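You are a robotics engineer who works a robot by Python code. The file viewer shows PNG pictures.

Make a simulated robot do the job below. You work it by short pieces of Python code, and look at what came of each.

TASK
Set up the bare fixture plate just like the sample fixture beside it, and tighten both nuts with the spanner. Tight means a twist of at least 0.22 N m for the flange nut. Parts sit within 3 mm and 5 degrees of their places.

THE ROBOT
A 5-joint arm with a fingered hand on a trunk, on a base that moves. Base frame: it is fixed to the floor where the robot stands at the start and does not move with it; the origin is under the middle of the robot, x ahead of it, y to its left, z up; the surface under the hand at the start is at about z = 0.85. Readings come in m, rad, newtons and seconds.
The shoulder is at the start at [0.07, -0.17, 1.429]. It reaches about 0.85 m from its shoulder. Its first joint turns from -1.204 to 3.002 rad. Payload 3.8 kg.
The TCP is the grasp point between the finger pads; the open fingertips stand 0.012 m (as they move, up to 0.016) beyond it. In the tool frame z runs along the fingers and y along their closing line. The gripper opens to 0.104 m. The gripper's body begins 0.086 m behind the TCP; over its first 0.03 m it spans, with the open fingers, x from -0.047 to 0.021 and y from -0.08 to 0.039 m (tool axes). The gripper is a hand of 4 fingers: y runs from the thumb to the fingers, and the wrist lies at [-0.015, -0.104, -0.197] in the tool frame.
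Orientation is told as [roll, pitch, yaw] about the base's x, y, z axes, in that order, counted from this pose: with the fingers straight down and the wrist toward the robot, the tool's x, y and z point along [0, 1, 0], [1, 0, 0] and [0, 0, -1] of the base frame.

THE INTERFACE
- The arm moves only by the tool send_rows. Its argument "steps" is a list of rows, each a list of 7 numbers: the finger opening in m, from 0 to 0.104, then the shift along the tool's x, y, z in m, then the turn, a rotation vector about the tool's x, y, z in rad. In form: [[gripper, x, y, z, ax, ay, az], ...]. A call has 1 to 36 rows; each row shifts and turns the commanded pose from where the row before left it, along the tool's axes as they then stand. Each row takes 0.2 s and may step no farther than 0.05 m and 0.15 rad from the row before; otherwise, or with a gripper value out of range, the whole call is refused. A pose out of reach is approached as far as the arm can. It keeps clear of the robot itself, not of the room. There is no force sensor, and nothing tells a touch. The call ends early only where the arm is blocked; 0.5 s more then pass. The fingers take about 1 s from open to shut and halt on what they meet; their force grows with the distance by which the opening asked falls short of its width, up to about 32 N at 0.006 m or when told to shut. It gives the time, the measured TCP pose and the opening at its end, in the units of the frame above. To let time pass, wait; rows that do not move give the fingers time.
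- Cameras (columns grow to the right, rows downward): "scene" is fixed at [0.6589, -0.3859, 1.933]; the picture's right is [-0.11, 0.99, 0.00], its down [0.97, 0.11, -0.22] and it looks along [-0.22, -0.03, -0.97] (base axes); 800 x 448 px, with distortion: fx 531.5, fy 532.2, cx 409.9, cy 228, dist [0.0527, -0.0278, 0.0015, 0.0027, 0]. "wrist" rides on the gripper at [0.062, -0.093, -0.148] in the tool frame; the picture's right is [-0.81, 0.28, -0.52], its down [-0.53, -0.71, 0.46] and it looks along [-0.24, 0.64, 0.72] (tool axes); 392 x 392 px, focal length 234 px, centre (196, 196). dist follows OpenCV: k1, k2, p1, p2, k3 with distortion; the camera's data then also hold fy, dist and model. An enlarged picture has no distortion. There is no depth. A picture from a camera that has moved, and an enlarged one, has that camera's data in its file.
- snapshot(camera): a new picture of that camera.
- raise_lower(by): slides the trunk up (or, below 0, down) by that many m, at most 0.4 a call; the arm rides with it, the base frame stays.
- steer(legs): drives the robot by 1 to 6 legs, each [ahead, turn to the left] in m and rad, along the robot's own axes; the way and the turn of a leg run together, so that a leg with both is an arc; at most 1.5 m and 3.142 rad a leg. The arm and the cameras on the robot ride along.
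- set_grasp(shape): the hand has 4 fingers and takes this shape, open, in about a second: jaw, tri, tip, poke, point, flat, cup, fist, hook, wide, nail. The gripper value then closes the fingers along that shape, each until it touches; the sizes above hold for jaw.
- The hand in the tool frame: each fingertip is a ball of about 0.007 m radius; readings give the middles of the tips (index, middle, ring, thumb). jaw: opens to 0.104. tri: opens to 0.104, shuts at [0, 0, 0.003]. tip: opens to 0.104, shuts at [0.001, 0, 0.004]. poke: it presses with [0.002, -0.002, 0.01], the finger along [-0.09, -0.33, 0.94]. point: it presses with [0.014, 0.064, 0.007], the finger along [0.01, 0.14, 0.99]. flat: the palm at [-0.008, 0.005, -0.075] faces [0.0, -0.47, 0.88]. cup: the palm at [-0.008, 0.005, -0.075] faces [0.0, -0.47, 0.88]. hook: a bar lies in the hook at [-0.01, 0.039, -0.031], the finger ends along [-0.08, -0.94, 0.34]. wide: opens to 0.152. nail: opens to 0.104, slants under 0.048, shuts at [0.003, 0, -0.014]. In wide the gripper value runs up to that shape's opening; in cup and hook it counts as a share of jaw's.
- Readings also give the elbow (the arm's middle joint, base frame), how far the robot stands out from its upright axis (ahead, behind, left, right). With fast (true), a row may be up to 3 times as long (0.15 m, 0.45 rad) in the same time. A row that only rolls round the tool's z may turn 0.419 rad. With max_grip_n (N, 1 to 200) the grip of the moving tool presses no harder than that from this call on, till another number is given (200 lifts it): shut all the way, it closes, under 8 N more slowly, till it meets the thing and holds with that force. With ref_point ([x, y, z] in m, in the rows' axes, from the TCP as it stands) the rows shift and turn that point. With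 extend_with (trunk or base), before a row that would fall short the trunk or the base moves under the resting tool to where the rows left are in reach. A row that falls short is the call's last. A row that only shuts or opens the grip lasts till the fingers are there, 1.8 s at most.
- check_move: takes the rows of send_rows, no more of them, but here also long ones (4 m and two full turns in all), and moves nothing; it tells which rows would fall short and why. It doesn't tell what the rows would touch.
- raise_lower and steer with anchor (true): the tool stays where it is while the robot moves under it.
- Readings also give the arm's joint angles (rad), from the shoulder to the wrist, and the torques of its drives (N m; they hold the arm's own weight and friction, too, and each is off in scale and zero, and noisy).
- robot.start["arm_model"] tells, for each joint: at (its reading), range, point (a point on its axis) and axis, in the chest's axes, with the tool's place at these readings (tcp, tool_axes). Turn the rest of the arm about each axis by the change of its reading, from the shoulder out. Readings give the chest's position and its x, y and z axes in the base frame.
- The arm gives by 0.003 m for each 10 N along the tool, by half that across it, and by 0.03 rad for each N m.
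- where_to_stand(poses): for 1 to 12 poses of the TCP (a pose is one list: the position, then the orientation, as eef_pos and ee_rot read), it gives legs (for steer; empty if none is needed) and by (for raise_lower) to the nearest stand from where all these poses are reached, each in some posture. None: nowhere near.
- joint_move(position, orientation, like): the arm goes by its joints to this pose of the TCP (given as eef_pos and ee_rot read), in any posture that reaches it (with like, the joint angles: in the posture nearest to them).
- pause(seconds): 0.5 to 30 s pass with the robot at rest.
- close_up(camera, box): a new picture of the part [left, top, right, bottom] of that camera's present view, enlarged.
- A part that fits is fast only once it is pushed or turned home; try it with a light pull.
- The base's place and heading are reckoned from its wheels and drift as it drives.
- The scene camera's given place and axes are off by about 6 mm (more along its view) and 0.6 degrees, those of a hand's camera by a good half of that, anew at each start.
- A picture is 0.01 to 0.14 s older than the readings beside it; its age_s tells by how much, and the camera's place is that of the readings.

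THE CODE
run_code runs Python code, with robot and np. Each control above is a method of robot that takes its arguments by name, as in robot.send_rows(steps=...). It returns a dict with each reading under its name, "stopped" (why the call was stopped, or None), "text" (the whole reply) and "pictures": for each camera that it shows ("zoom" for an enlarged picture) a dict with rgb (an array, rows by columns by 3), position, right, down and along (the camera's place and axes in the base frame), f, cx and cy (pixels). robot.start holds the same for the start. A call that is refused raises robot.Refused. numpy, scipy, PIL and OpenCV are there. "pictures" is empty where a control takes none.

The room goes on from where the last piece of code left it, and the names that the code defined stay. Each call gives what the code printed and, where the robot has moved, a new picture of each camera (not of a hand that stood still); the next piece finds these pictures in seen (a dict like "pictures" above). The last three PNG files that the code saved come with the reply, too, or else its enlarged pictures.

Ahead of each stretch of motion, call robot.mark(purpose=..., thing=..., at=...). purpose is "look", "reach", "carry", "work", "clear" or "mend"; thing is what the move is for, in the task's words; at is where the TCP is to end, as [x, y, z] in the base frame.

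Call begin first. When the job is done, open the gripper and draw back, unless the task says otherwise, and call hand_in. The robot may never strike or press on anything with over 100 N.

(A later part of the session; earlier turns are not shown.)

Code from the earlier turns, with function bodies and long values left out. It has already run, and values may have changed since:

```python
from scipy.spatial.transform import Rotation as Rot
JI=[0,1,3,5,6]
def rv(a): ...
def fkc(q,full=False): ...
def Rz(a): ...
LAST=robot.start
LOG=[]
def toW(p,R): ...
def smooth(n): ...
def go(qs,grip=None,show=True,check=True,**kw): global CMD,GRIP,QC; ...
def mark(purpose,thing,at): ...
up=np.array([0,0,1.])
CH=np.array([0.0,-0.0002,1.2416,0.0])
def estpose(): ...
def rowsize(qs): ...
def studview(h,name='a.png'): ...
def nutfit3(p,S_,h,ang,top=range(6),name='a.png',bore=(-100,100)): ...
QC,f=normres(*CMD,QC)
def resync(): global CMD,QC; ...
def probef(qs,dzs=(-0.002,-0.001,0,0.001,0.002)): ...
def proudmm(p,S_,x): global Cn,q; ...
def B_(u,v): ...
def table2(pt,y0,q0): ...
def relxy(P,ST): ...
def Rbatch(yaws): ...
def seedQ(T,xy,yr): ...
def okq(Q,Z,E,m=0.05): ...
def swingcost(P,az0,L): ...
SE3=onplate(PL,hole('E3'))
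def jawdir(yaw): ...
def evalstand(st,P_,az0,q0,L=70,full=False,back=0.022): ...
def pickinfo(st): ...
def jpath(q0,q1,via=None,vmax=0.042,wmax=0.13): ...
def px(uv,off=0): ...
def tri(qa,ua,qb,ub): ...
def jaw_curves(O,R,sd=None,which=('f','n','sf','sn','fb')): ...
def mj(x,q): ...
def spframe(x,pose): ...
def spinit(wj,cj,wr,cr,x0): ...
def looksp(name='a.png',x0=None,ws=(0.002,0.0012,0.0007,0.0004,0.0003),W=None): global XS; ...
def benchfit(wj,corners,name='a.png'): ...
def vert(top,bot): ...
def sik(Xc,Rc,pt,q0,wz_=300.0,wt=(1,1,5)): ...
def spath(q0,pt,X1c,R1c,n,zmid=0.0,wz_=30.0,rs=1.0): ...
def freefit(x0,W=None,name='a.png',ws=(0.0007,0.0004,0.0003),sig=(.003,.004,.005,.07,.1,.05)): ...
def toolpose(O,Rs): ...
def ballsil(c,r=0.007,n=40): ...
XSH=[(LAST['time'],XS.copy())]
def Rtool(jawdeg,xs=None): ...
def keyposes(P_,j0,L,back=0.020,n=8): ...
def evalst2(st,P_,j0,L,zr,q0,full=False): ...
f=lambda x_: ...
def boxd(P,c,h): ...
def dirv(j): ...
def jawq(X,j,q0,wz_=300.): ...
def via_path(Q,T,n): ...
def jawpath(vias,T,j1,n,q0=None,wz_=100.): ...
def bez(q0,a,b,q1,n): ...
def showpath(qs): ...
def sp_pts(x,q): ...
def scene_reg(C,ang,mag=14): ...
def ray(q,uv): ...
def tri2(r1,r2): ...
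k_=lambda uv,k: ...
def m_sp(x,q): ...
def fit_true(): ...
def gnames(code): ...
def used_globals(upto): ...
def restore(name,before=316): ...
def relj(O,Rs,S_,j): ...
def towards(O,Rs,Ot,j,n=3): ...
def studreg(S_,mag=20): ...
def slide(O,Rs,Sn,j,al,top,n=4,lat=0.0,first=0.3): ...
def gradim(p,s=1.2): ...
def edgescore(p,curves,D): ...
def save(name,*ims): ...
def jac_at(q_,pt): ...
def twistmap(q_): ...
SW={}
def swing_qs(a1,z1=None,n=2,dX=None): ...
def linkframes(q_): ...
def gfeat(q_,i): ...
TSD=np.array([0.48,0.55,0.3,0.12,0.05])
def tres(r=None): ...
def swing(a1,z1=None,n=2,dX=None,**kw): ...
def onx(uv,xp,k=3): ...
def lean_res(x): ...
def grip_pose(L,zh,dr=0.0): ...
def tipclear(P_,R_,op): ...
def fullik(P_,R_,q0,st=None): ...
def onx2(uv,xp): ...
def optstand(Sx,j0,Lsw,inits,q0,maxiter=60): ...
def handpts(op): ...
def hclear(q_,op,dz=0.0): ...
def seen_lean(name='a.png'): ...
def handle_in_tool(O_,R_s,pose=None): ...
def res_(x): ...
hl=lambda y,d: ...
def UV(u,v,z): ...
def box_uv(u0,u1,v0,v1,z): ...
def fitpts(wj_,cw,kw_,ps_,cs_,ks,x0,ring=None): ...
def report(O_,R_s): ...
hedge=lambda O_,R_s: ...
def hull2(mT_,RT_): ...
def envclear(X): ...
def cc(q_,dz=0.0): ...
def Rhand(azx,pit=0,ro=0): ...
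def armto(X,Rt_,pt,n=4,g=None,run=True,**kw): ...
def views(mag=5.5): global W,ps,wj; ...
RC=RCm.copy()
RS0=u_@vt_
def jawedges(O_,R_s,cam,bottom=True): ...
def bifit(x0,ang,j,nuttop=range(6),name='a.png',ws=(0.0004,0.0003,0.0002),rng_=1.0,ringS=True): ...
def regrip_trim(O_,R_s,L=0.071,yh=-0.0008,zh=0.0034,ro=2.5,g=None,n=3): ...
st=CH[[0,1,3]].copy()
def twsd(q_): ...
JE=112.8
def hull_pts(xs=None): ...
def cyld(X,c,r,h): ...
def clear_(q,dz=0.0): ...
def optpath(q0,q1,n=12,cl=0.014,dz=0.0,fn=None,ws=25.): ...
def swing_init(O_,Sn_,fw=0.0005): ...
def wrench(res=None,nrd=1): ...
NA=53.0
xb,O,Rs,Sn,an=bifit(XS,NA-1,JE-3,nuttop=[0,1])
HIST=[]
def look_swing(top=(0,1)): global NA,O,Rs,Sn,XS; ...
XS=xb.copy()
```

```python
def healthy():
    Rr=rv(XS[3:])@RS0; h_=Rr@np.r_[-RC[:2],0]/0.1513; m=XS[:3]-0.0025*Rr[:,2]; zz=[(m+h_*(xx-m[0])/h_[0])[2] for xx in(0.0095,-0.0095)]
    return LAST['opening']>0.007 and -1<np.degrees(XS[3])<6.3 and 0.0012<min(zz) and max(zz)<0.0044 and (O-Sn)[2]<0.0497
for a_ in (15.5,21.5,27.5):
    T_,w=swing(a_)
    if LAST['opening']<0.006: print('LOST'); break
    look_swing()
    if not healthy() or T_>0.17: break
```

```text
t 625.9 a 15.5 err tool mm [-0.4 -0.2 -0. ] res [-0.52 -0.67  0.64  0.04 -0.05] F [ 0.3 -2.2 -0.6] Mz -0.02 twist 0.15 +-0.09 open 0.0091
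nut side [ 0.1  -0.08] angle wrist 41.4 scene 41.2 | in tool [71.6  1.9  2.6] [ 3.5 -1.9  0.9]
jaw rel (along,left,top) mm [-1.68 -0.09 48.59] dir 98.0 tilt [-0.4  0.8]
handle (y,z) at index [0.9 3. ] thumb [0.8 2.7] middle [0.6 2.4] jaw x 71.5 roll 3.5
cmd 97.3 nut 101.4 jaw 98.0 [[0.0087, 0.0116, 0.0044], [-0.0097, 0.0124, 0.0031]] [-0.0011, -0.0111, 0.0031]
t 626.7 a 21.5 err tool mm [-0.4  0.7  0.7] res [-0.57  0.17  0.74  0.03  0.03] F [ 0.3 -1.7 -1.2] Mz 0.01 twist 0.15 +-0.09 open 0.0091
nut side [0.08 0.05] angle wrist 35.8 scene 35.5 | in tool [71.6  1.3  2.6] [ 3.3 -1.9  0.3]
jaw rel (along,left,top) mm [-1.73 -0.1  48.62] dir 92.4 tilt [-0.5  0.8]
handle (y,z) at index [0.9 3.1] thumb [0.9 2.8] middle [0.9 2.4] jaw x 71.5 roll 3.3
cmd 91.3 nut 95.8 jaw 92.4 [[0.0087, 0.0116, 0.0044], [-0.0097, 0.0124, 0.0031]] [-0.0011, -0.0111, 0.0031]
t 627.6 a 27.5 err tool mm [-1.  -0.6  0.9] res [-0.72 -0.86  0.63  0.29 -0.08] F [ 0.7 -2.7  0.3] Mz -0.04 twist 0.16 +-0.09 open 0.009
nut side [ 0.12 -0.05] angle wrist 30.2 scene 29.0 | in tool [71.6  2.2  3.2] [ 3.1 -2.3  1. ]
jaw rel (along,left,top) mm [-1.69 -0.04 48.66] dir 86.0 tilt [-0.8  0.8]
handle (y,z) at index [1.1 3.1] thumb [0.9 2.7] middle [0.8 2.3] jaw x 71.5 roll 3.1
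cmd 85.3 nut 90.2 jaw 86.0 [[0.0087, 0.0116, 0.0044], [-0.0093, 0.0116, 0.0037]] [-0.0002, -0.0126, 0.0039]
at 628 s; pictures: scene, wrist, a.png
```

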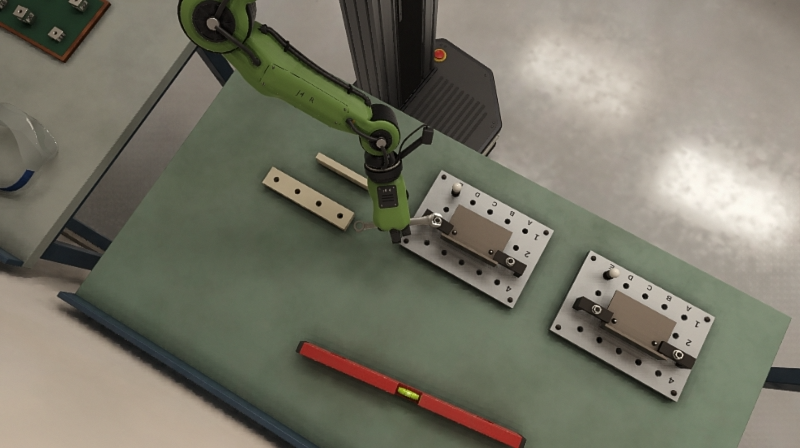

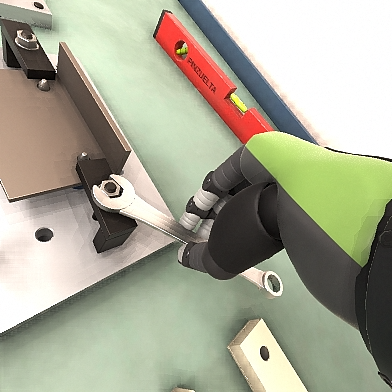

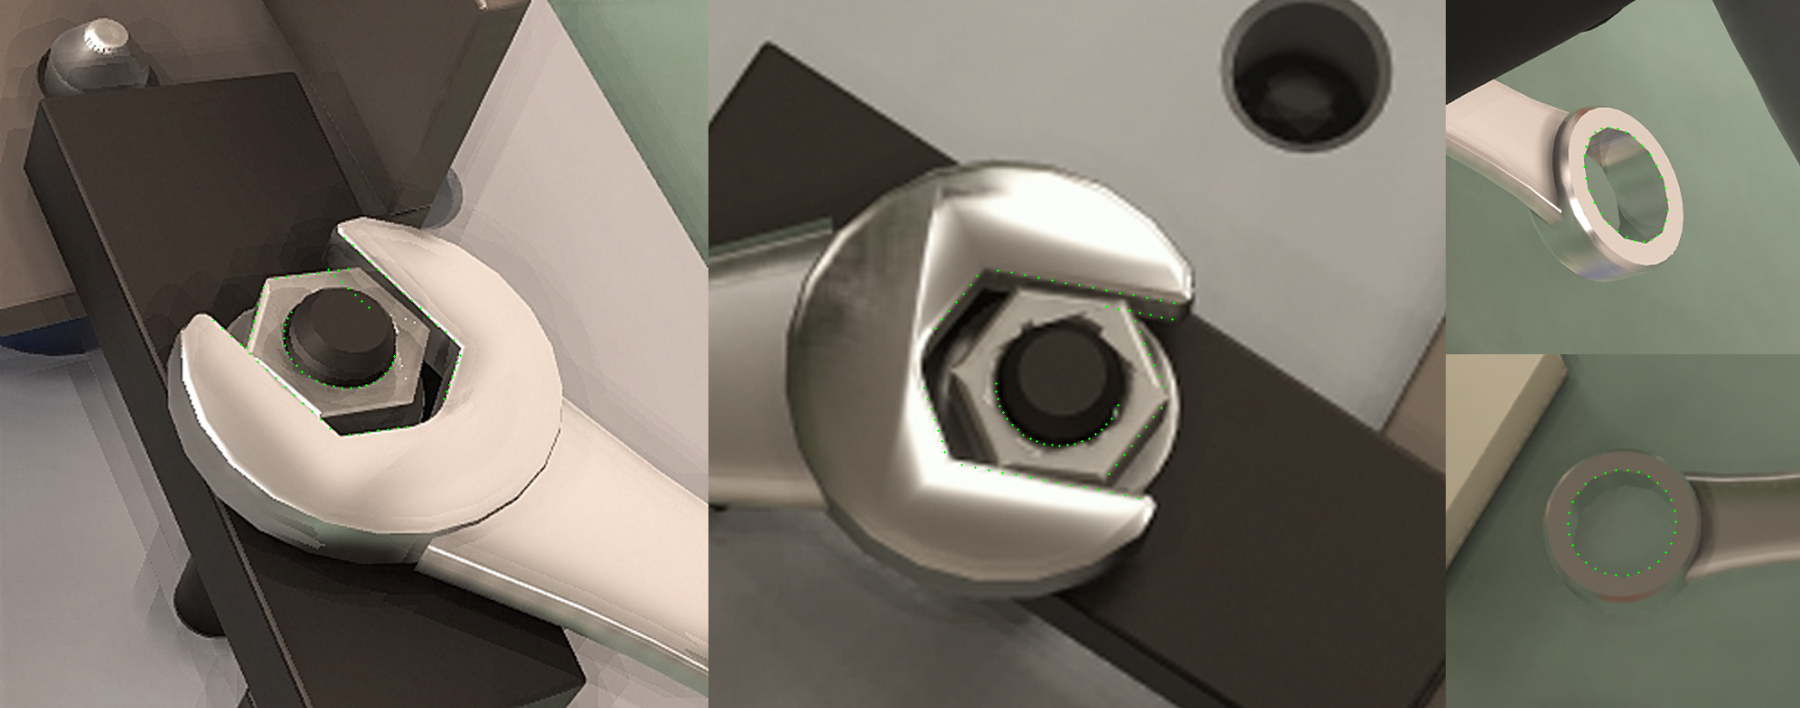

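```python
qs_all,_,_,e_=swing_qs(70,n=8); print(probef(qs_all),e_.round(1),qs_all[-1].round(2))
for a_ in (33.5,39.5,45.5):
    T_,w=swing(a_)
    if LAST['opening']<0.006: print('LOST'); break
    look_swing()
    if not healthy() or T_>0.3: break
```

```text
['-2:ok', '-1:ok', '0:ok', '1:ok', '2:ok'] [ 6.8 -1.1 -0. ] [-0.45  0.68  1.97 -1.59  1.86]
t 628.4 a 33.5 err tool mm [ 0.9 -0.   0. ] res [-0.23 -0.87  0.7  -0.03 -0.1 ] F [-0.2 -2.5 -0.9] Mz -0.03 twist 0.16 +-0.09 open 0.0083
nut side [ 0.15 -0.1 ] angle wrist 23.3 scene 23.0 | in tool [71.8  2.5  2.3] [ 2.8 -1.5  1.1]
jaw rel (along,left,top) mm [-1.72 -0.03 48.69] dir 79.7 tilt [-0.3  0.7]
handle (y,z) at index [1.2 3.1] thumb [1.  2.9] middle [0.8 2.6] jaw x 71.7 roll 2.8
cmd 79.3 nut 83.3 jaw 79.7 [[0.009, 0.0122, 0.0032], [-0.0093, 0.0116, 0.0037]] [-0.0001, -0.0111, 0.0027]
t 629.2 a 39.5 err tool mm [-0.5  2.4 -0.5] res [ 0.23 -0.9   1.    0.05 -0.04] F [ 0.3 -2.5 -1.2] Mz -0.01 twist 0.18 +-0.09 open 0.0084
nut side [0.18 0.01] angle wrist 17.8 scene 17.3 | in tool [71.7  2.1  2.9] [ 2.8 -1.9  0.6]
jaw rel (along,left,top) mm [-1.73 -0.06 48.72] dir 74.2 tilt [-0.8  0.8]
handle (y,z) at index [1.4 3.4] thumb [1.3 3.1] middle [1.2 2.8] jaw x 71.6 roll 2.8
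cmd 73.3 nut 77.8 jaw 74.2 [[0.009, 0.0122, 0.0032], [-0.0088, 0.0136, 0.004]] [-0.0001, -0.0111, 0.0027]
t 630.0 a 45.5 err tool mm [1.  2.2 0.7] res [ 0.15 -1.25  0.85 -0.09 -0.09] F [-0.4 -3.  -1.2] Mz -0.01 twist 0.20 +-0.09 open 0.0084
nut side [ 0.09 -0.17] angle wrist 12.0 scene 11.8 | in tool [71.8  2.1  2.6] [ 2.6 -1.6  0.6]
jaw rel (along,left,top) mm [-1.8  -0.04 48.72] dir 68.3 tilt [-0.6  1.1]
handle (y,z) at index [1.3 3.3] thumb [1.2 3. ] middle [1.1 2.7] jaw x 71.7 roll 2.6
cmd 67.3 nut 72.0 jaw 68.3 [[0.009, 0.0122, 0.0032], [-0.0088, 0.0136, 0.004]] [-0.0001, -0.0111, 0.0027]
at 630 s; pictures: scene, wrist, a.png
```

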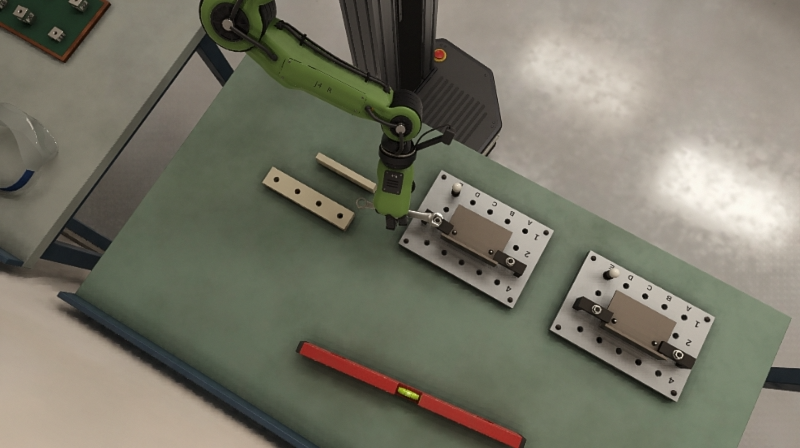

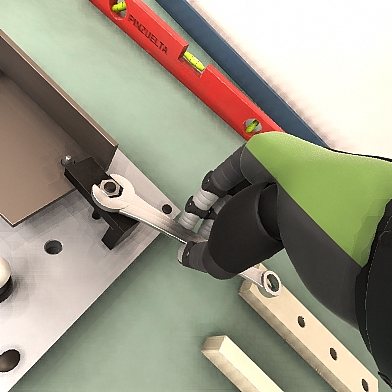

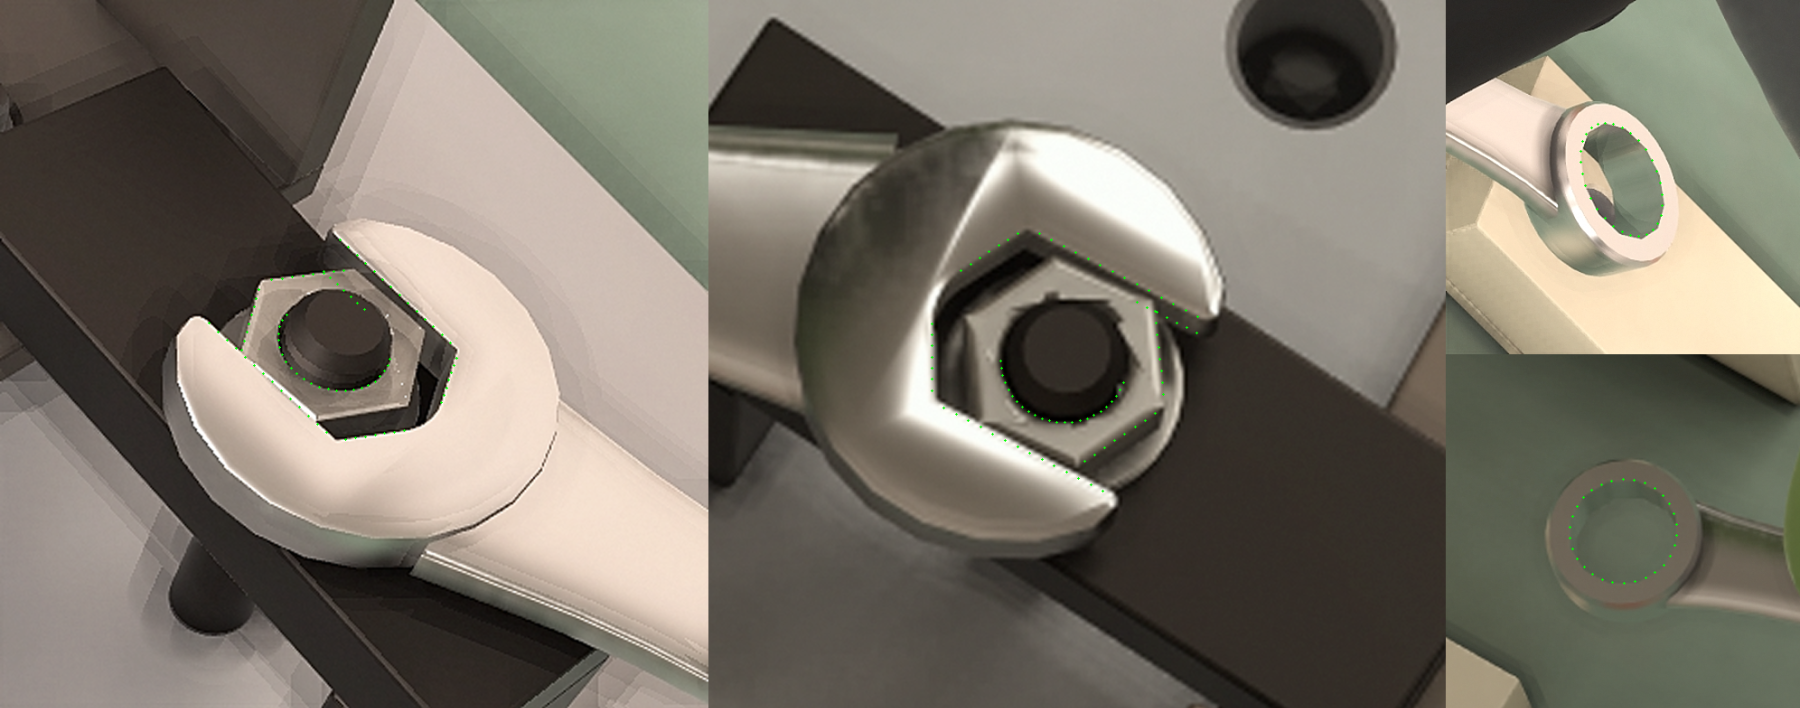

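```python
def twist_of(l,xs,res=None):
    q_=np.array(l['joint angles'])[JI]; res=tres(l) if res is None else res; P_,R_=fkc(q_); Jv,Jw=jac_at(q_,np.array([0,0,0.004])); A_=np.c_[Jv@R_,Jw@R_]; pr=np.array([10,10,1.5,0.03,0.03,0.05])
    C_=np.linalg.inv((A_/TSD[:,None]).T@(A_/TSD[:,None])+np.diag(1/pr**2)); w=C_@(A_/TSD[:,None]).T@(res/TSD); u=R_.T@(-up); r_=np.array([0,0,0.004])-xs; return np.r_[np.cross(u,r_),u]@w,w
for l in LOG:
    if l.get('time',0)>596.5 and 'joint torques' in l:
        T_,w=twist_of(l,SW['pt']); print(l['time'],np.array(l['joint angles'])[JI].round(2),tres(l).round(2),'%.2f'%T_,w[:3].round(1))
for a_ in (45.5,51.5,57.5,63.5,70): print(a_,swing_qs(a_,n=2)[3].round(1))
for zr in (-0.514,-0.50,-0.49):
    E,Qs=evalst2(st,SE3,125,60,zr,np.array([-0.8,1.17,1.6,-0.2,1.4]),full=True); print(zr,E[:7,0].round(1),Qs[0].round(2))
```

```text
596.9 [-0.67  0.97  2.01 -1.2   1.78] [ 0.01  0.67 -0.24  0.02 -0.03] -0.09 [0.  0.9 0.2]
598.2 [-0.62  0.9   2.02 -1.33  1.79] [ 0.32  0.69 -0.07  0.   -0.02] -0.10 [ 0.2  1.  -0.3]
598.9 [-0.55  0.83  2.03 -1.45  1.8 ] [ 0.69  0.67 -0.22 -0.1  -0.  ] -0.14 [ 0.1  1.7 -0.6]
601.9 [-1.12  1.53  1.54  0.14  2.52] [-0.97 -0.66  0.51  0.21  0.08] 0.16 [-0.3 -1.7  0.2]
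602.9 [-1.12  1.53  1.53  0.13  2.52] [-1.57 -0.71  0.46  0.21  0.07] 0.19 [-1.  -2.2  0.2]
603.8 [-1.12  1.53  1.53  0.14  2.52] [-1.03 -0.58  0.46  0.18  0.08] 0.15 [-0.4 -1.6  0.2]
604.9 [-1.12  1.53  1.53  0.14  2.52] [-1.38 -0.17  0.63  0.28  0.09] 0.19 [-0.3 -2.1  0.1]
605.9 [-1.12  1.53  1.54  0.13  2.52] [-0.66  0.42  0.21  0.45  0.16] 0.15 [ 0.9 -2.  -1.2]
606.9 [-1.12  1.53  1.54  0.13  2.52] [-1.2   0.4   0.09  0.44  0.17] 0.18 [ 0.3 -2.5 -1.4]
610.1 [-0.68  0.92  1.92 -1.31  1.98] [-0.23  0.78 -0.08 -0.15 -0.03] -0.06 [-0.4  0.6 -0.7]
611.3 [-0.69  0.9   1.87 -1.19  1.88] [ 0.07  0.74 -0.24 -0.02 -0.03] -0.10 [ 0.   1.1 -0. ]
612.5 [-0.68  0.88  1.81 -1.09  1.81] [ 0.07  0.64  0.14 -0.03  0.06] -0.02 [ 0.2  0.6 -0.7]
614.2 [-0.67  0.9   1.8  -1.09  1.83] [-0.15  0.72  0.14 -0.1   0.03] -0.01 [-0.2  0.3 -1. ]
615.3 [-0.69  0.91  1.81 -1.05  1.77] [-0.15 -0.09 -0.15 -0.    0.01] -0.00 [-0.1  0.1  0.3]
616.4 [-0.69  0.91  1.81 -1.06  1.76] [ 0.41  0.62  0.04  0.01 -0.  ] -0.08 [ 0.3  0.9 -0.4]
616.9 [-0.69  0.91  1.81 -1.06  1.76] [ 0.41  0.39 -0.09 -0.01  0.03] -0.07 [ 0.2  1.  -0.1]
617.5 [-0.69  0.92  1.82 -1.06  1.77] [-0.01  0.77  0.44 -0.11  0.04] 0.02 [-0.1 -0.  -1.6]
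618.4 [-0.7   0.92  1.82 -1.06  1.77] [-0.    0.88  0.47 -0.13  0.05] 0.02 [-0.1  0.  -1.7]
620.9 [-0.79  1.16  1.63 -0.31  1.44] [-0.05  0.42 -0.06  0.04  0.03] -0.00 [ 0.   0.2 -0.2]
621.9 [-0.77  1.13  1.64 -0.3   1.41] [ 0.53 -0.15 -0.22 -0.04 -0.01] -0.07 [-0.3  0.9  0.4]
622.9 [-0.76  1.12  1.66 -0.32  1.4 ] [ 0.78 -0.37  0.39  0.04 -0.04] -0.08 [0.4 0.8 0.3]
623.8 [-0.76  1.12  1.69 -0.38  1.45] [-0.1  -0.76  0.46  0.43 -0.01] 0.03 [ 1.5 -0.9  0.6]
624.5 [-0.77  1.12  1.7  -0.42  1.47] [-0.19  0.19  0.77  0.16  0.04] 0.07 [ 1.  -0.8 -0.7]
625.1 [-0.77  1.11  1.73 -0.5   1.52] [ 0.2  -0.53  0.66  0.19 -0.02] 0.03 [ 1.  -0.7 -0.1]
625.9 [-0.77  1.09  1.79 -0.63  1.58] [-0.52 -0.67  0.64  0.04 -0.05] 0.15 [ 0.3 -2.2 -0.6]
626.7 [-0.76  1.06  1.83 -0.74  1.63] [-0.57  0.17  0.74  0.03  0.03] 0.15 [ 0.3 -1.7 -1.2]
627.6 [-0.74  1.03  1.87 -0.85  1.66] [-0.72 -0.86  0.63  0.29 -0.08] 0.17 [ 0.7 -2.7  0.3]
628.4 [-0.71  0.97  1.9  -0.98  1.68] [-0.23 -0.87  0.7  -0.03 -0.1 ] 0.16 [-0.2 -2.5 -0.9]
629.2 [-0.67  0.92  1.93 -1.09  1.71] [ 0.23 -0.9   1.    0.05 -0.04] 0.18 [ 0.3 -2.5 -1.2]
630.0 [-0.64  0.87  1.95 -1.2   1.73] [ 0.15 -1.25  0.85 -0.09 -0.09] 0.20 [-0.4 -3.  -1.2]
45.5 [ 4.2 -0.7 -0. ]
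51.5 [ 4.8 -0.8 -0. ]
57.5 [ 5.4 -0.8 -0. ]
63.5 [ 6.1 -0.9 -0. ]
70 [ 6.8 -1.1 -0. ]
-0.514 [-6.1 -2.6 -0.5  0.3  0.8  1.6 -5.2] [-0.71  1.1   1.58 -0.16  1.19]
-0.5 [-4.2 -0.9  0.4  0.3  0.1  0.6 -3. ] [-0.77  1.19  1.62 -0.17  1.3 ]
-0.49 [-2.4  0.9  1.5  0.4 -0.4 -0.1 -1. ] [-0.81  1.26  1.64 -0.17  1.38]
at 630 s; pictures: none, as the robot has not moved
```

```python
for a_ in (52,58.5,65):
    T_,w=swing(a_)
    if LAST['opening']<0.006: print('LOST'); break
    look_swing()
    if not healthy() or T_>0.36: break
```

```text
t 630.9 a 52 err tool mm [ 0.4  1.9 -0.2] res [ 0.7  -1.04  0.81  0.18 -0.06] F [ 0.6 -2.2 -0.5] Mz -0.02 twist 0.15 +-0.09 open 0.0084
nut side [ 0.13 -0.08] angle wrist 5.6 scene 5.4 | in tool [71.6  1.3  3.2] [ 2.  -2.2  0.1]
jaw rel (along,left,top) mm [-1.7  -0.05 48.73] dir 62.0 tilt [-1.1  0.9]
handle (y,z) at index [1.1 3.3] thumb [1.1 2.9] middle [1.1 2.6] jaw x 71.5 roll 2.0
cmd 60.8 nut 65.6 jaw 62.0 [[0.009, 0.0122, 0.0032], [-0.0088, 0.0136, 0.004]] [-0.001, -0.0114, 0.0033]
t 631.7 a 58.5 err tool mm [-1.2  0.2  0.1] res [ 0.27 -1.17  0.71  0.03 -0.05] F [-0.2 -2.7 -0.6] Mz -0.00 twist 0.20 +-0.09 open 0.0087
nut side [0.15 0.03] angle wrist 59.2 scene 58.7 | in tool [71.9  1.6  2.9] [ 1.  -2.   0.4]
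jaw rel (along,left,top) mm [-1.73  0.01 48.84] dir 55.4 tilt [-0.9  0.6]
handle (y,z) at index [1.2 3.2] thumb [1.1 2.9] middle [1.1 2.6] jaw x 71.8 roll 1.0
cmd 54.3 nut 59.2 jaw 55.4 [[0.009, 0.0122, 0.0032], [-0.0088, 0.0136, 0.004]] [-0.0011, -0.0106, 0.0035]
t 632.4 a 65 err tool mm [-0.6  1.1 -0.4] res [ 0.22 -1.5   0.58 -0.01 -0.12] F [-0.7 -3.3 -0.2] Mz -0.02 twist 0.22 +-0.09 open 0.0086
nut side [ 0.14 -0.08] angle wrist 52.8 scene 52.5 | in tool [72.   1.7  3.1] [ 0.6 -1.9  0.1]
jaw rel (along,left,top) mm [-1.77 -0.07 48.72] dir 49.2 tilt [-1.   0.7]
handle (y,z) at index [1.5 3.5] thumb [1.5 3.2] middle [1.5 2.9] jaw x 71.9 roll 0.6
cmd 47.8 nut 52.8 jaw 49.2 [[0.009, 0.0122, 0.0032], [-0.0088, 0.0136, 0.004]] [-0.0011, -0.0106, 0.0035]
at 632 s; pictures: scene, wrist, a.png
```

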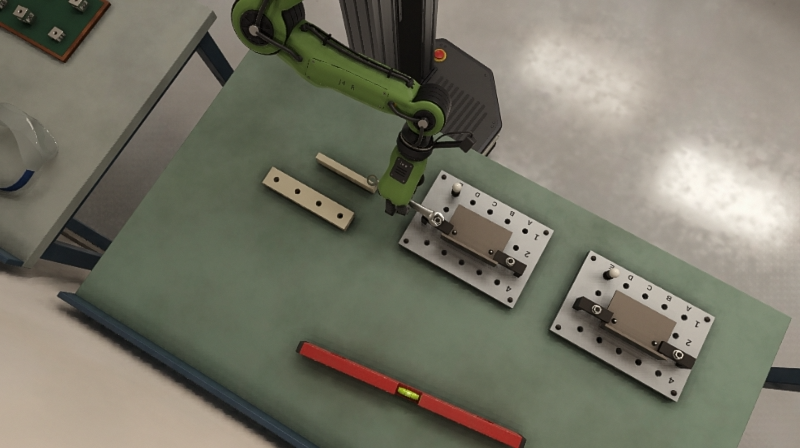

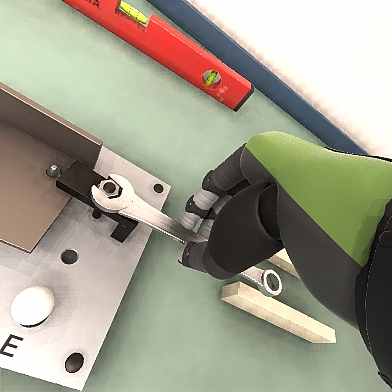

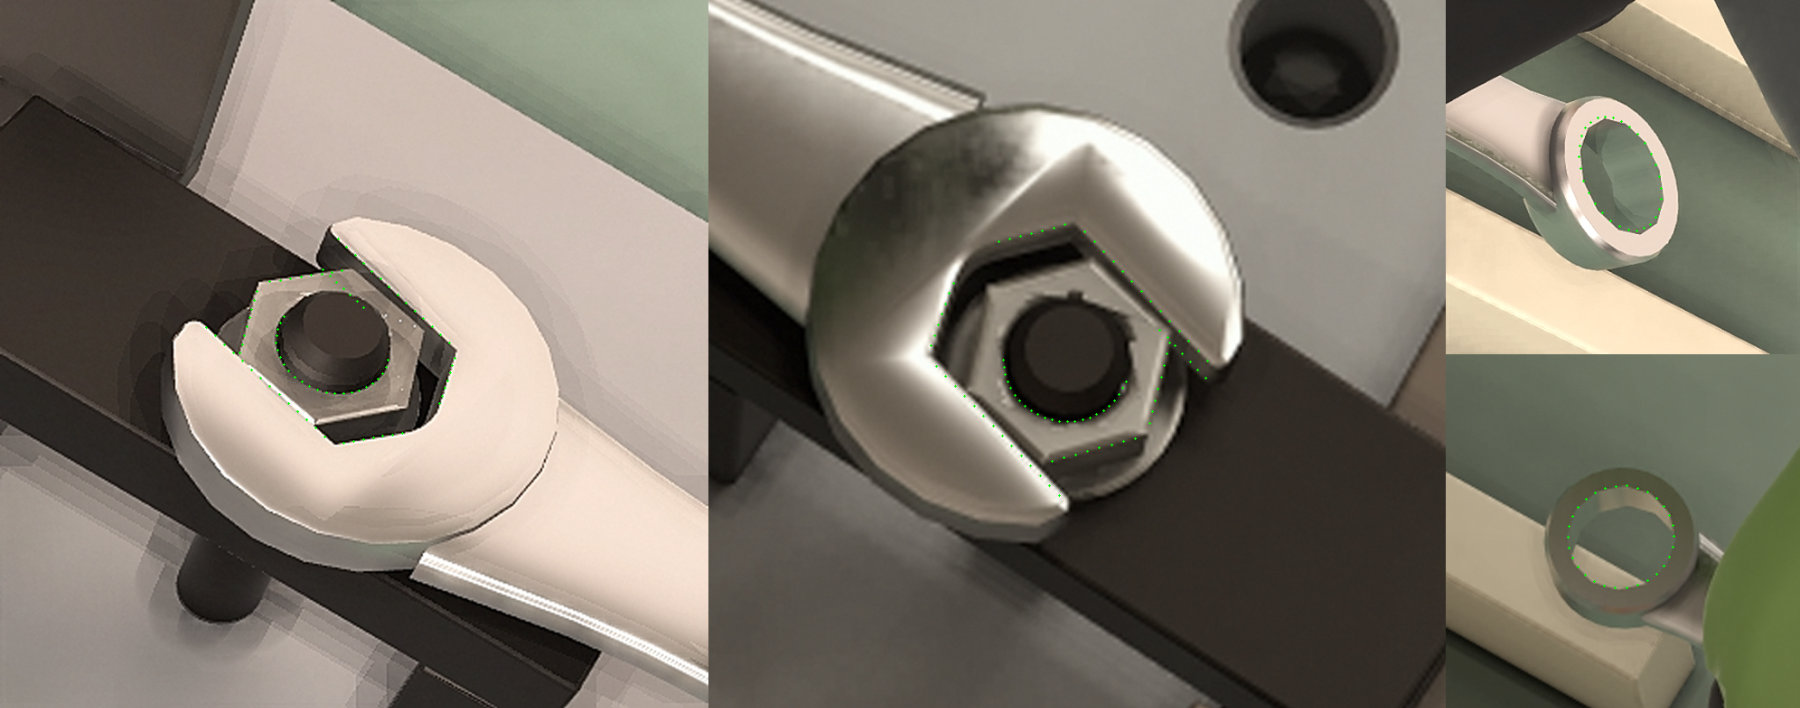

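```python
def jaw_track(keys,n_each):
    """keys: (jaw dir, along, top) in turn; the jaw is led round the stud from its measured place"""
    A_=Rz(CH[3]); Pc,Rc_=fkc(QC); Xc=Pc+Rc_@XS[:3]; j0=np.degrees(np.arctan2(Rs[1,0],Rs[0,0]))%360; r0=Rz(np.radians(j0)).T@(O-Sn)
    K=np.array([[j0,r0[0],r0[2],r0[1]]]+[[*k,0.0] for k in keys]); T=np.r_[0,np.cumsum(n_each)]; 
    from scipy.interpolate import PchipInterpolator
    cs=PchipInterpolator(T,K); w_=Rot.from_matrix(Rz(np.radians(j0))@Rs.T).as_rotvec(); q_=QC; out=[]; inf=[]
    for t_ in range(1,T[-1]+1):
        j,al,top,lat=cs(t_); X=Sn+Rz(np.radians(j))@[al,lat,top]; s_=min(1,max(0,(t_-T[1])/(T[-1]-T[1]))) if len(keys)>1 else t_/T[-1]
        q_,e_,d_=sik(Xc+A_.T@(X-O),A_.T@Rz(np.radians(j-j0))@rv(w_*s_)@A_@Rc_,XS[:3],q_); out.append(q_); inf.append(e_[0])
    print('tilt left',np.round(inf,1)); return out
print('loaded',tres().round(2))
NUTE=52.7; JE=NUTE+60
swing(65-4.4); print('eased',tres().round(2)); look_swing()
```

```text
loaded [ 0.22 -1.5   0.58 -0.01 -0.12]
t 633.2 a 60.6 err tool mm [ 0.  -0.9  0.7] res [0.76 0.86 0.36 0.   0.04] F [ 0.5  0.9 -1.4] Mz -0.00 twist -0.07 +-0.09 open 0.0087
eased [0.76 0.86 0.36 0.   0.04]
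nut side [ 0.19 -0.2 ] angle wrist 54.0 scene 53.7 | in tool [71.9  2.6  2.3] [ 1.4 -1.6  1.9]
jaw rel (along,left,top) mm [-2.74 -0.05 49.15] dir 51.7 tilt [-0.9  1.3]
handle (y,z) at index [0.5 3. ] thumb [0.2 2.7] middle [-0.1  2.4] jaw x 71.8 roll 1.4
cmd 52.1 nut 54.0 jaw 51.7 [[0.009, 0.0122, 0.0032], [-0.0086, 0.0114, 0.0045]] [-0.0003, -0.0117, 0.0032]
at 633 s; pictures: scene, wrist, a.png
```

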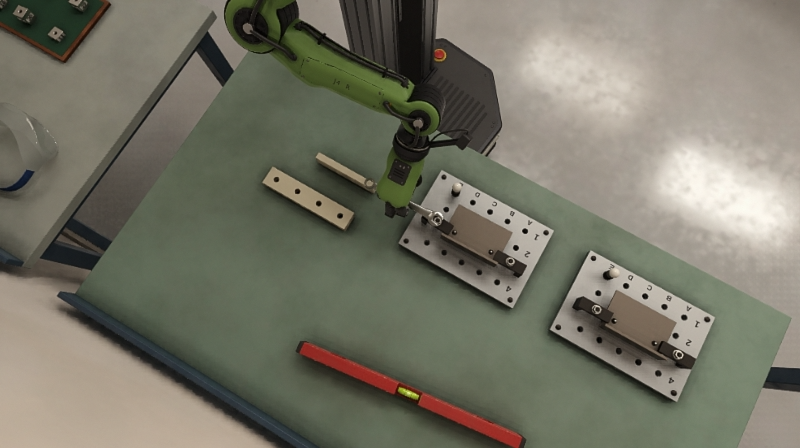

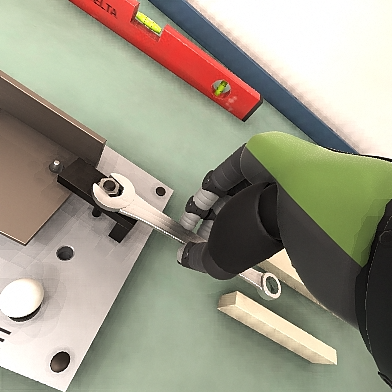

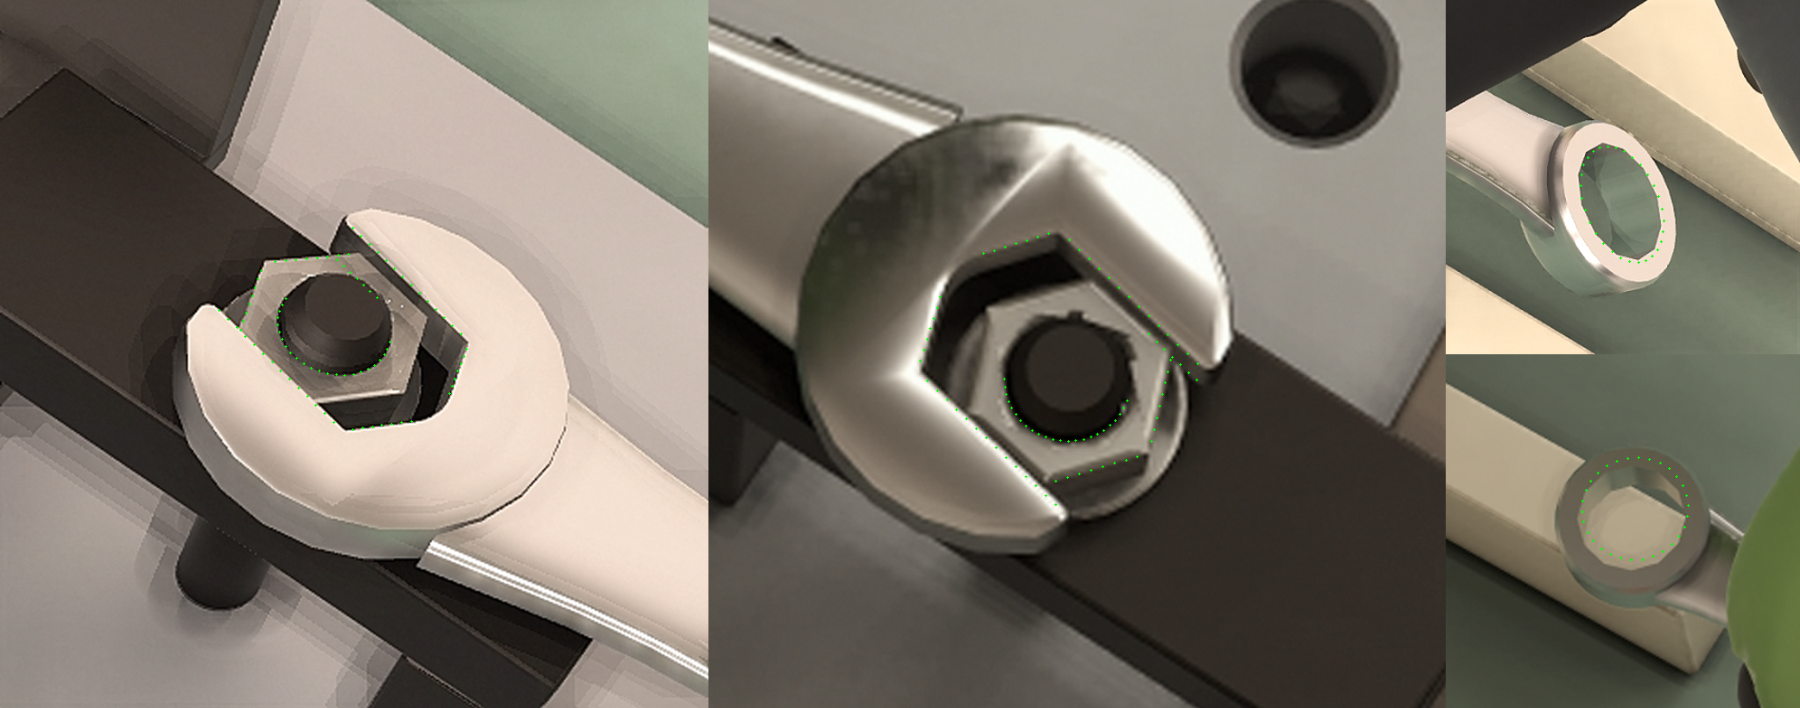

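```python
P_,R_=fkc(QC); Jv,Jw=jac_at(QC,np.array([0,0,0.004])); A_=np.c_[Jv@R_,Jw@R_]; print(A_.round(3))
u=R_.T@(-up); r_=np.array([0,0,0.004])-SW['pt']; g=np.r_[np.cross(u,r_),u]; print('g',g.round(3))
zero=np.array([0.65,0.8,0.25,-0.05,0.02]); Ld=np.mean([SW['log'][i][2] for i in(-4,-3,-2)],0); print('loaded mean',Ld.round(2),'diff',(Ld-zero).round(2))
for pr in ([10,10,0.3,0.02,0.02,0.02],[10,10,1.5,0.03,0.03,0.05],[10,10,5,0.05,0.05,0.1]):
    sd=np.array([0.3,0.3,0.2,0.07,0.03]); pr=np.array(pr); C_=np.linalg.inv((A_/sd[:,None]).T@(A_/sd[:,None])+np.diag(1/pr**2)); w=C_@(A_/sd[:,None]).T@((Ld-zero)/sd); print(w.round(2),'twist %.2f +- %.2f'%(g@w,np.sqrt(g@C_@g)),'resid',(Ld-zero-A_@w).round(2))
for a1,e,res,T_ in SW['log']: print(a1,res.round(2))
```

```text
[[ 0.514  0.083 -0.192 -0.163  0.987 -0.007]
 [ 0.085  0.361 -0.236 -0.842 -0.143 -0.521]
 [ 0.281 -0.234 -0.2    0.231  0.777 -0.586]
 [ 0.218 -0.055  0.012  0.231  0.777 -0.586]
 [ 0.038  0.012 -0.009 -0.     0.602  0.799]]
g [ 0.003 -0.073  0.    -0.022  0.003  1.   ]
loaded mean [ 0.4  -1.24  0.7   0.07 -0.08] diff [-0.25 -2.04  0.45  0.12 -0.1 ]
[-0.61 -4.13  0.18  0.   -0.   -0.  ] twist 0.30 +- 0.05 resid [ 0.44 -0.45 -0.31  0.02 -0.02]
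[-0.4  -3.89  1.13  0.   -0.01 -0.01] twist 0.27 +- 0.06 resid [ 0.5  -0.34 -0.12 -0.03 -0.01]
[-0.29 -3.82  1.42 -0.   -0.02 -0.01] twist 0.27 +- 0.07 resid [ 0.51 -0.3  -0.07 -0.04 -0.01]
3.5 [-0.1  -0.76  0.46  0.43 -0.01]
5.5 [-0.19  0.19  0.77  0.16  0.04]
9.5 [ 0.2  -0.53  0.66  0.19 -0.02]
15.5 [-0.52 -0.67  0.64  0.04 -0.05]
21.5 [-0.57  0.17  0.74  0.03  0.03]
27.5 [-0.72 -0.86  0.63  0.29 -0.08]
33.5 [-0.23 -0.87  0.7  -0.03 -0.1 ]
39.5 [ 0.23 -0.9   1.    0.05 -0.04]
45.5 [ 0.15 -1.25  0.85 -0.09 -0.09]
52 [ 0.7  -1.04  0.81  0.18 -0.06]
58.5 [ 0.27 -1.17  0.71  0.03 -0.05]
65 [ 0.22 -1.5   0.58 -0.01 -0.12]
60.6 [0.76 0.86 0.36 0.   0.04]
at 633 s; pictures: none, as the robot has not moved
```

```python
NUTE=53.8; JE=NUTE+60
qs=jaw_track([(53.3,-0.0185,0.0503),(JE,-0.0195,0.0508)],[3,8]); pf=showpath(qs)
if pf[2].endswith('ok'):
    mark('work','nut on E3',toW(*fkc(qs[-1]))[0]); go(qs); resync()
    xb,O,Rs,Sn,an=bifit(XS,NUTE,JE); XS=xb.copy(); XSH.append((LAST['time'],XS.copy())); print(LAST['fingertips'],'free',tres().round(2))
    p,pe,S_=studview(0.0476); xn=nutfit3(p,S_,0.0476,NUTE,name='n.png'); proudmm(p,S_,xn)
```

```text
tilt left [-0.  -0.  -0.1 -0.1 -0.3 -0.4 -0.5 -0.3  0.1 -0.3 -2.8]
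[ 0.4029 -0.3671  0.9197] [-0.55  0.76  1.98 -1.44  1.82] [  1.   0. -21.] {'wall': 21, 'studE': -1, 'clE': 4}
[ 0.3992 -0.3719  0.9202] [-0.58  0.77  2.   -1.42  1.84] [  1.   0. -20.] {'wall': 27, 'studE': 0, 'clE': 4}
[ 0.3978 -0.3742  0.9204] [-0.6   0.78  2.   -1.41  1.84] [  1.   0. -20.] {'wall': 30, 'studE': 2, 'clE': 5}
[ 0.3981 -0.3748  0.9205] [-0.62  0.8   2.   -1.37  1.84] [  1.  -0. -18.] {'wall': 30, 'studE': 2, 'clE': 5}
[ 0.399  -0.3756  0.9206] [-0.65  0.84  1.99 -1.31  1.83] [  1.  -0. -14.] {'wall': 29, 'studE': 2, 'clE': 5}
[ 0.4006 -0.3767  0.9207] [-0.69  0.89  1.97 -1.2   1.81] [ 2. -1. -8.] {'wall': 28, 'studE': 3, 'clE': 5}
[ 0.4028 -0.3777  0.9208] [-0.74  0.97  1.94 -1.06  1.8 ] [ 2. -1. -1.] {'wall': 27, 'studE': 3, 'clE': 5}
[ 0.4056 -0.3785  0.9208] [-0.79  1.05  1.89 -0.89  1.77] [ 2. -1.  7.] {'wall': 25, 'studE': 3, 'clE': 5}
[ 0.409  -0.3788  0.9209] [-0.83  1.13  1.82 -0.7   1.72] [ 2. -1. 17.] {'wall': 23, 'studE': 3, 'clE': 6}
[ 0.4127 -0.3785  0.9209] [-0.83  1.17  1.72 -0.48  1.6 ] [ 2. -1. 29.] {'wall': 20, 'studE': 3, 'clE': 6}
[ 0.4167 -0.3772  0.9209] [-0.79  1.17  1.61 -0.26  1.42] [ 1. -4. 41.] {'wall': 17, 'studE': 3, 'clE': 5}
['-2:ok', '-1:ok', '0:ok', '1:ok', '2:ok'] (np.float64(0.0192), np.float64(0.217))
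Traceback (most recent call last):
  File "code399", line 5, in <module>
    mark('work','nut on E3',toW(*fkc(qs[-1]))[0]); go(qs); resync()
                                                   ~~^^^^
  File "code19", line 47, in go
    r=robot.send_rows(steps=rows,**kw); QC=np.array(part[-1]); CMD=fkc(QC); GRIP=g[i:i+36][-1]; upd(r,show)
Refused: row 8 steps farther than a row can; nothing moved
at 633 s; pictures: scene, wrist
```

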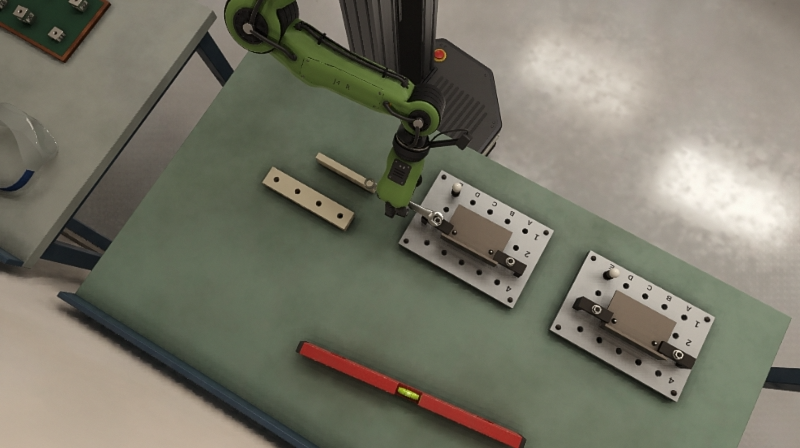

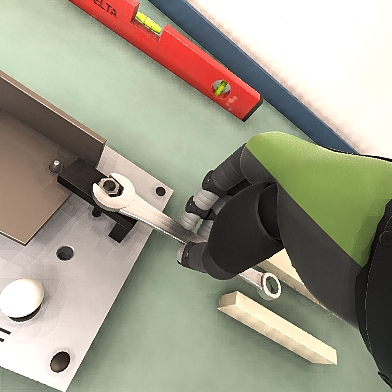

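```python
def jaw_track(keys,n_each):
    A_=Rz(CH[3]); Pc,Rc_=fkc(QC); Xc=Pc+Rc_@XS[:3]; j0=np.degrees(np.arctan2(Rs[1,0],Rs[0,0]))%360; r0=Rz(np.radians(j0)).T@(O-Sn)
    K=np.array([[j0,r0[0],r0[2],r0[1]]]+[[*k,0.0] for k in keys]); w_=Rot.from_matrix(Rz(np.radians(j0))@Rs.T).as_rotvec(); q_=QC; out=[]; inf=[]
    for i,n_ in enumerate(n_each):
        for s_ in smooth(n_):
            j,al,top,lat=K[i]+(K[i+1]-K[i])*s_; X=Sn+Rz(np.radians(j))@[al,lat,top]; s2=s_ if i==len(n_each)-1 else 0
            q_,e_,d_=sik(Xc+A_.T@(X-O),A_.T@Rz(np.radians(j-j0))@rv(w_*s2)@A_@Rc_,XS[:3],q_); out.append(q_); inf.append(e_[0])
    print('tilt left',np.round(inf,1)); return out
qs=jaw_track([(53.3,-0.0195,0.0503),(JE,-0.020,0.0508)],[3,11]); pf=probef(qs); print(pf,rowsize(qs),min(clear_(q_)['studE'] for q_ in qs[3:]))
if pf[2].endswith('ok'):
    mark('work','nut on E3',toW(*fkc(qs[-1]))[0]); go(qs); resync()
    xb,O,Rs,Sn,an=bifit(XS,NUTE,JE); XS=xb.copy(); XSH.append((LAST['time'],XS.copy())); print(LAST['fingertips'],'free',tres().round(2))
    p,pe,S_=studview(0.0476); xn=nutfit3(p,S_,0.0476,NUTE,name='n.png'); proudmm(p,S_,xn)
```

```text
tilt left [-0.  -0.1 -0.1 -0.3 -0.5 -0.7 -0.8 -0.6 -0.2 -0.  -0.4 -1.2 -2.2 -2.8]
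['-2:ok', '-1:ok', '0:ok', '1:ok', '2:ok'] (np.float64(0.0122), np.float64(0.134)) 0.002797046334987136
t 636.5 stop None pos [ 0.4623 -0.4336  0.9206] rpy [ 1.2  -4.18 40.85] open 0.0089 err mm [ 0.4  0.3 -1. ] deg [0.11 0.04 0.07] tq [1.64 9.73 1.14 0.28 0.05]
nut side [ 0.14 -0.03] angle wrist 53.8 scene 53.8 | in tool [70.3 -0.1  2.5] [ 1.5 -0.6 -0.8]
jaw rel (along,left,top) mm [-21.8    1.25  51.35] dir 116.7 tilt [ 1.3 -2.5]
handle (y,z) at index [0.7 4.4] thumb [0.8 4.3] middle [0.9 4.3] jaw x 70.3 roll 1.5
[[0.0081, 0.0112, 0.0029], [-0.0086, 0.0114, 0.0045], [-0.025, -0.0038, -0.0646], [-0.0017, -0.0118, 0.0027]] free [ 0.81 -0.16 -0.26  0.07 -0.03]
by plate: top 47.89 side [ 0.12 -0.08] angle 53.8
chamfer-bore 1.92 tip-bore 3.26
at 636 s; pictures: scene, wrist, a.png, n.png
```

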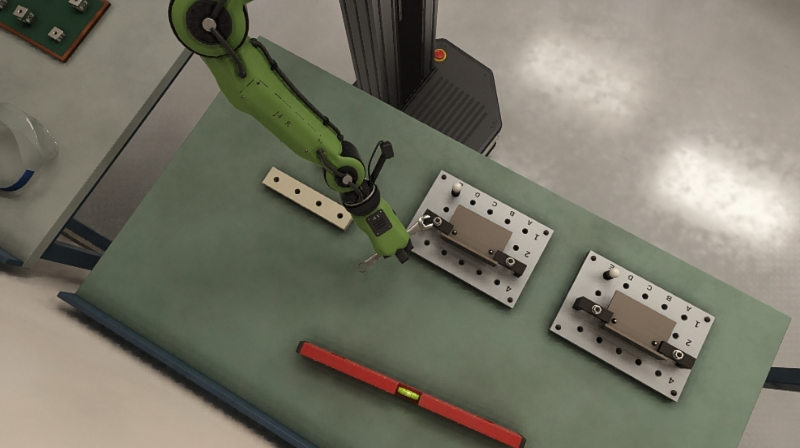

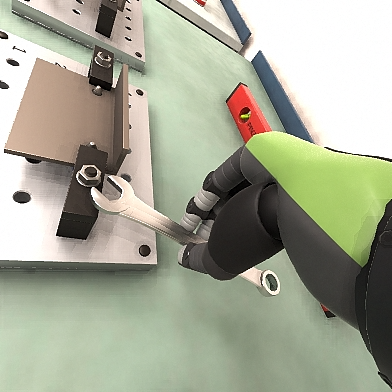

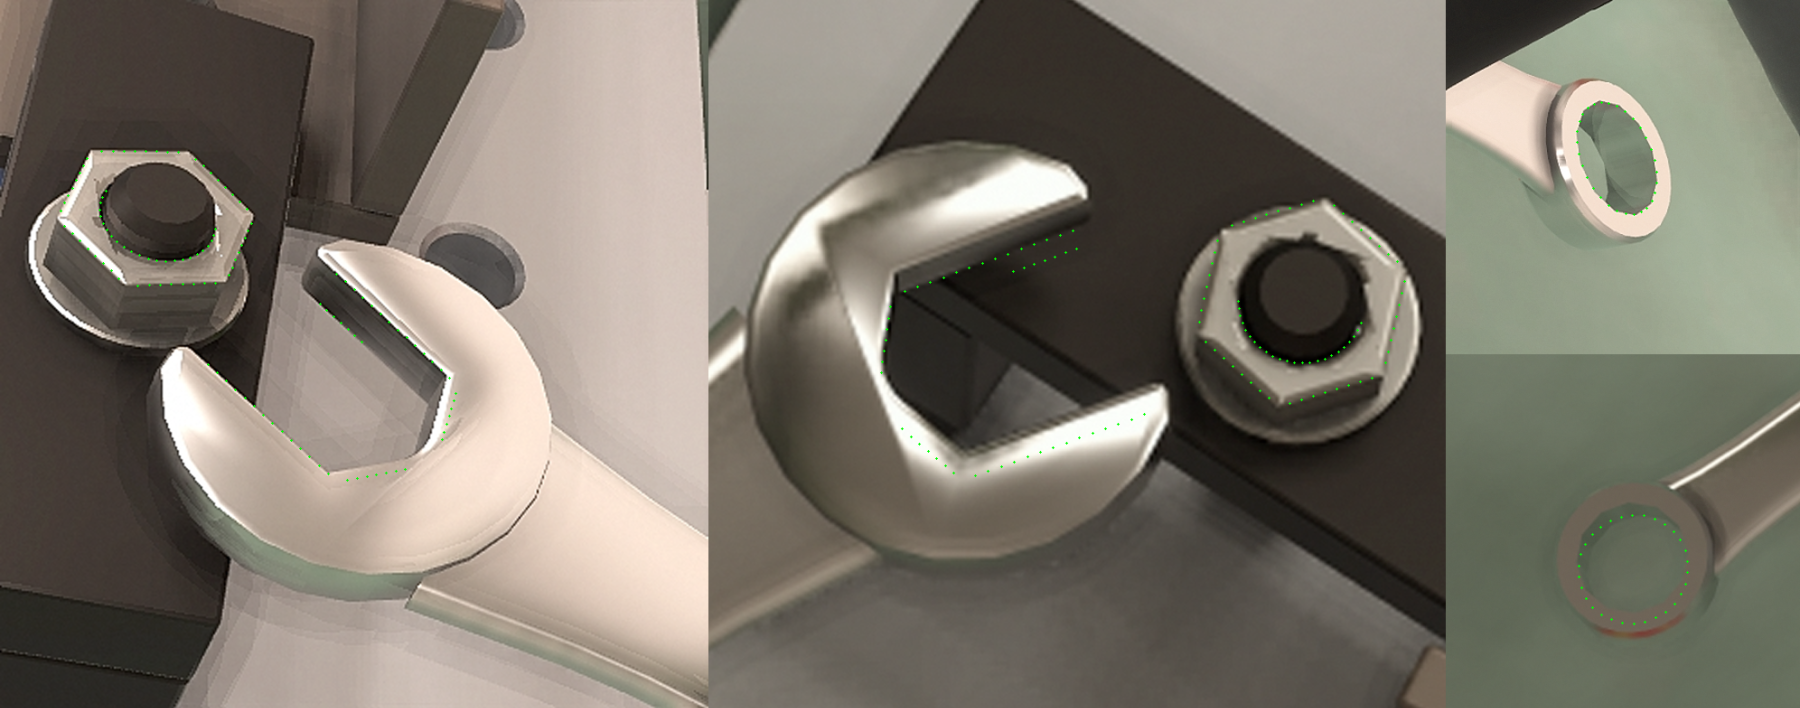

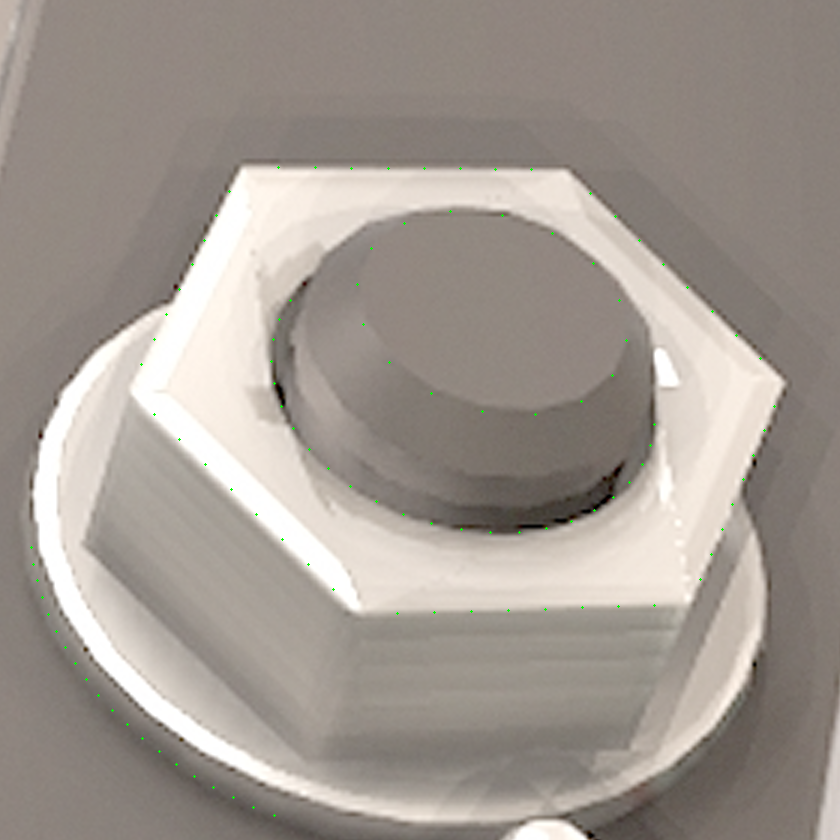

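```python
x0=XS.copy(); x0[0]+=0.001; x0[1]-=0.0012; x0[2]-=0.0008
xb,O,Rs,Sn,an=bifit(x0,NUTE,JE); xb,O,Rs,Sn,an=bifit(xb,NUTE,JE,rng_=0.6); XS=xb.copy(); XSH[-1]=(LAST['time'],XS.copy())
```

```text
nut side [ 0.13 -0.03] angle wrist 53.8 scene 53.7 | in tool [71.3 -0.9  0.9] [ 1.9 -0.3 -0.8]
jaw rel (along,left,top) mm [-21.14   2.39  52.98] dir 116.8 tilt [ 1.4 -2. ]
handle (y,z) at index [-0.1  3. ] thumb [0.1 3. ] middle [0.2 2.9] jaw x 71.3 roll 1.9
nut side [ 0.14 -0.03] angle wrist 53.8 scene 53.8 | in tool [71.3 -0.9  0.9] [ 1.9 -0.3 -0.8]
jaw rel (along,left,top) mm [-21.14   2.38  52.96] dir 116.8 tilt [ 1.4 -2. ]
handle (y,z) at index [-0.1  3. ] thumb [0.1 3. ] middle [0.2 2.9] jaw x 71.3 roll 1.9
at 636 s; pictures: a.png
```

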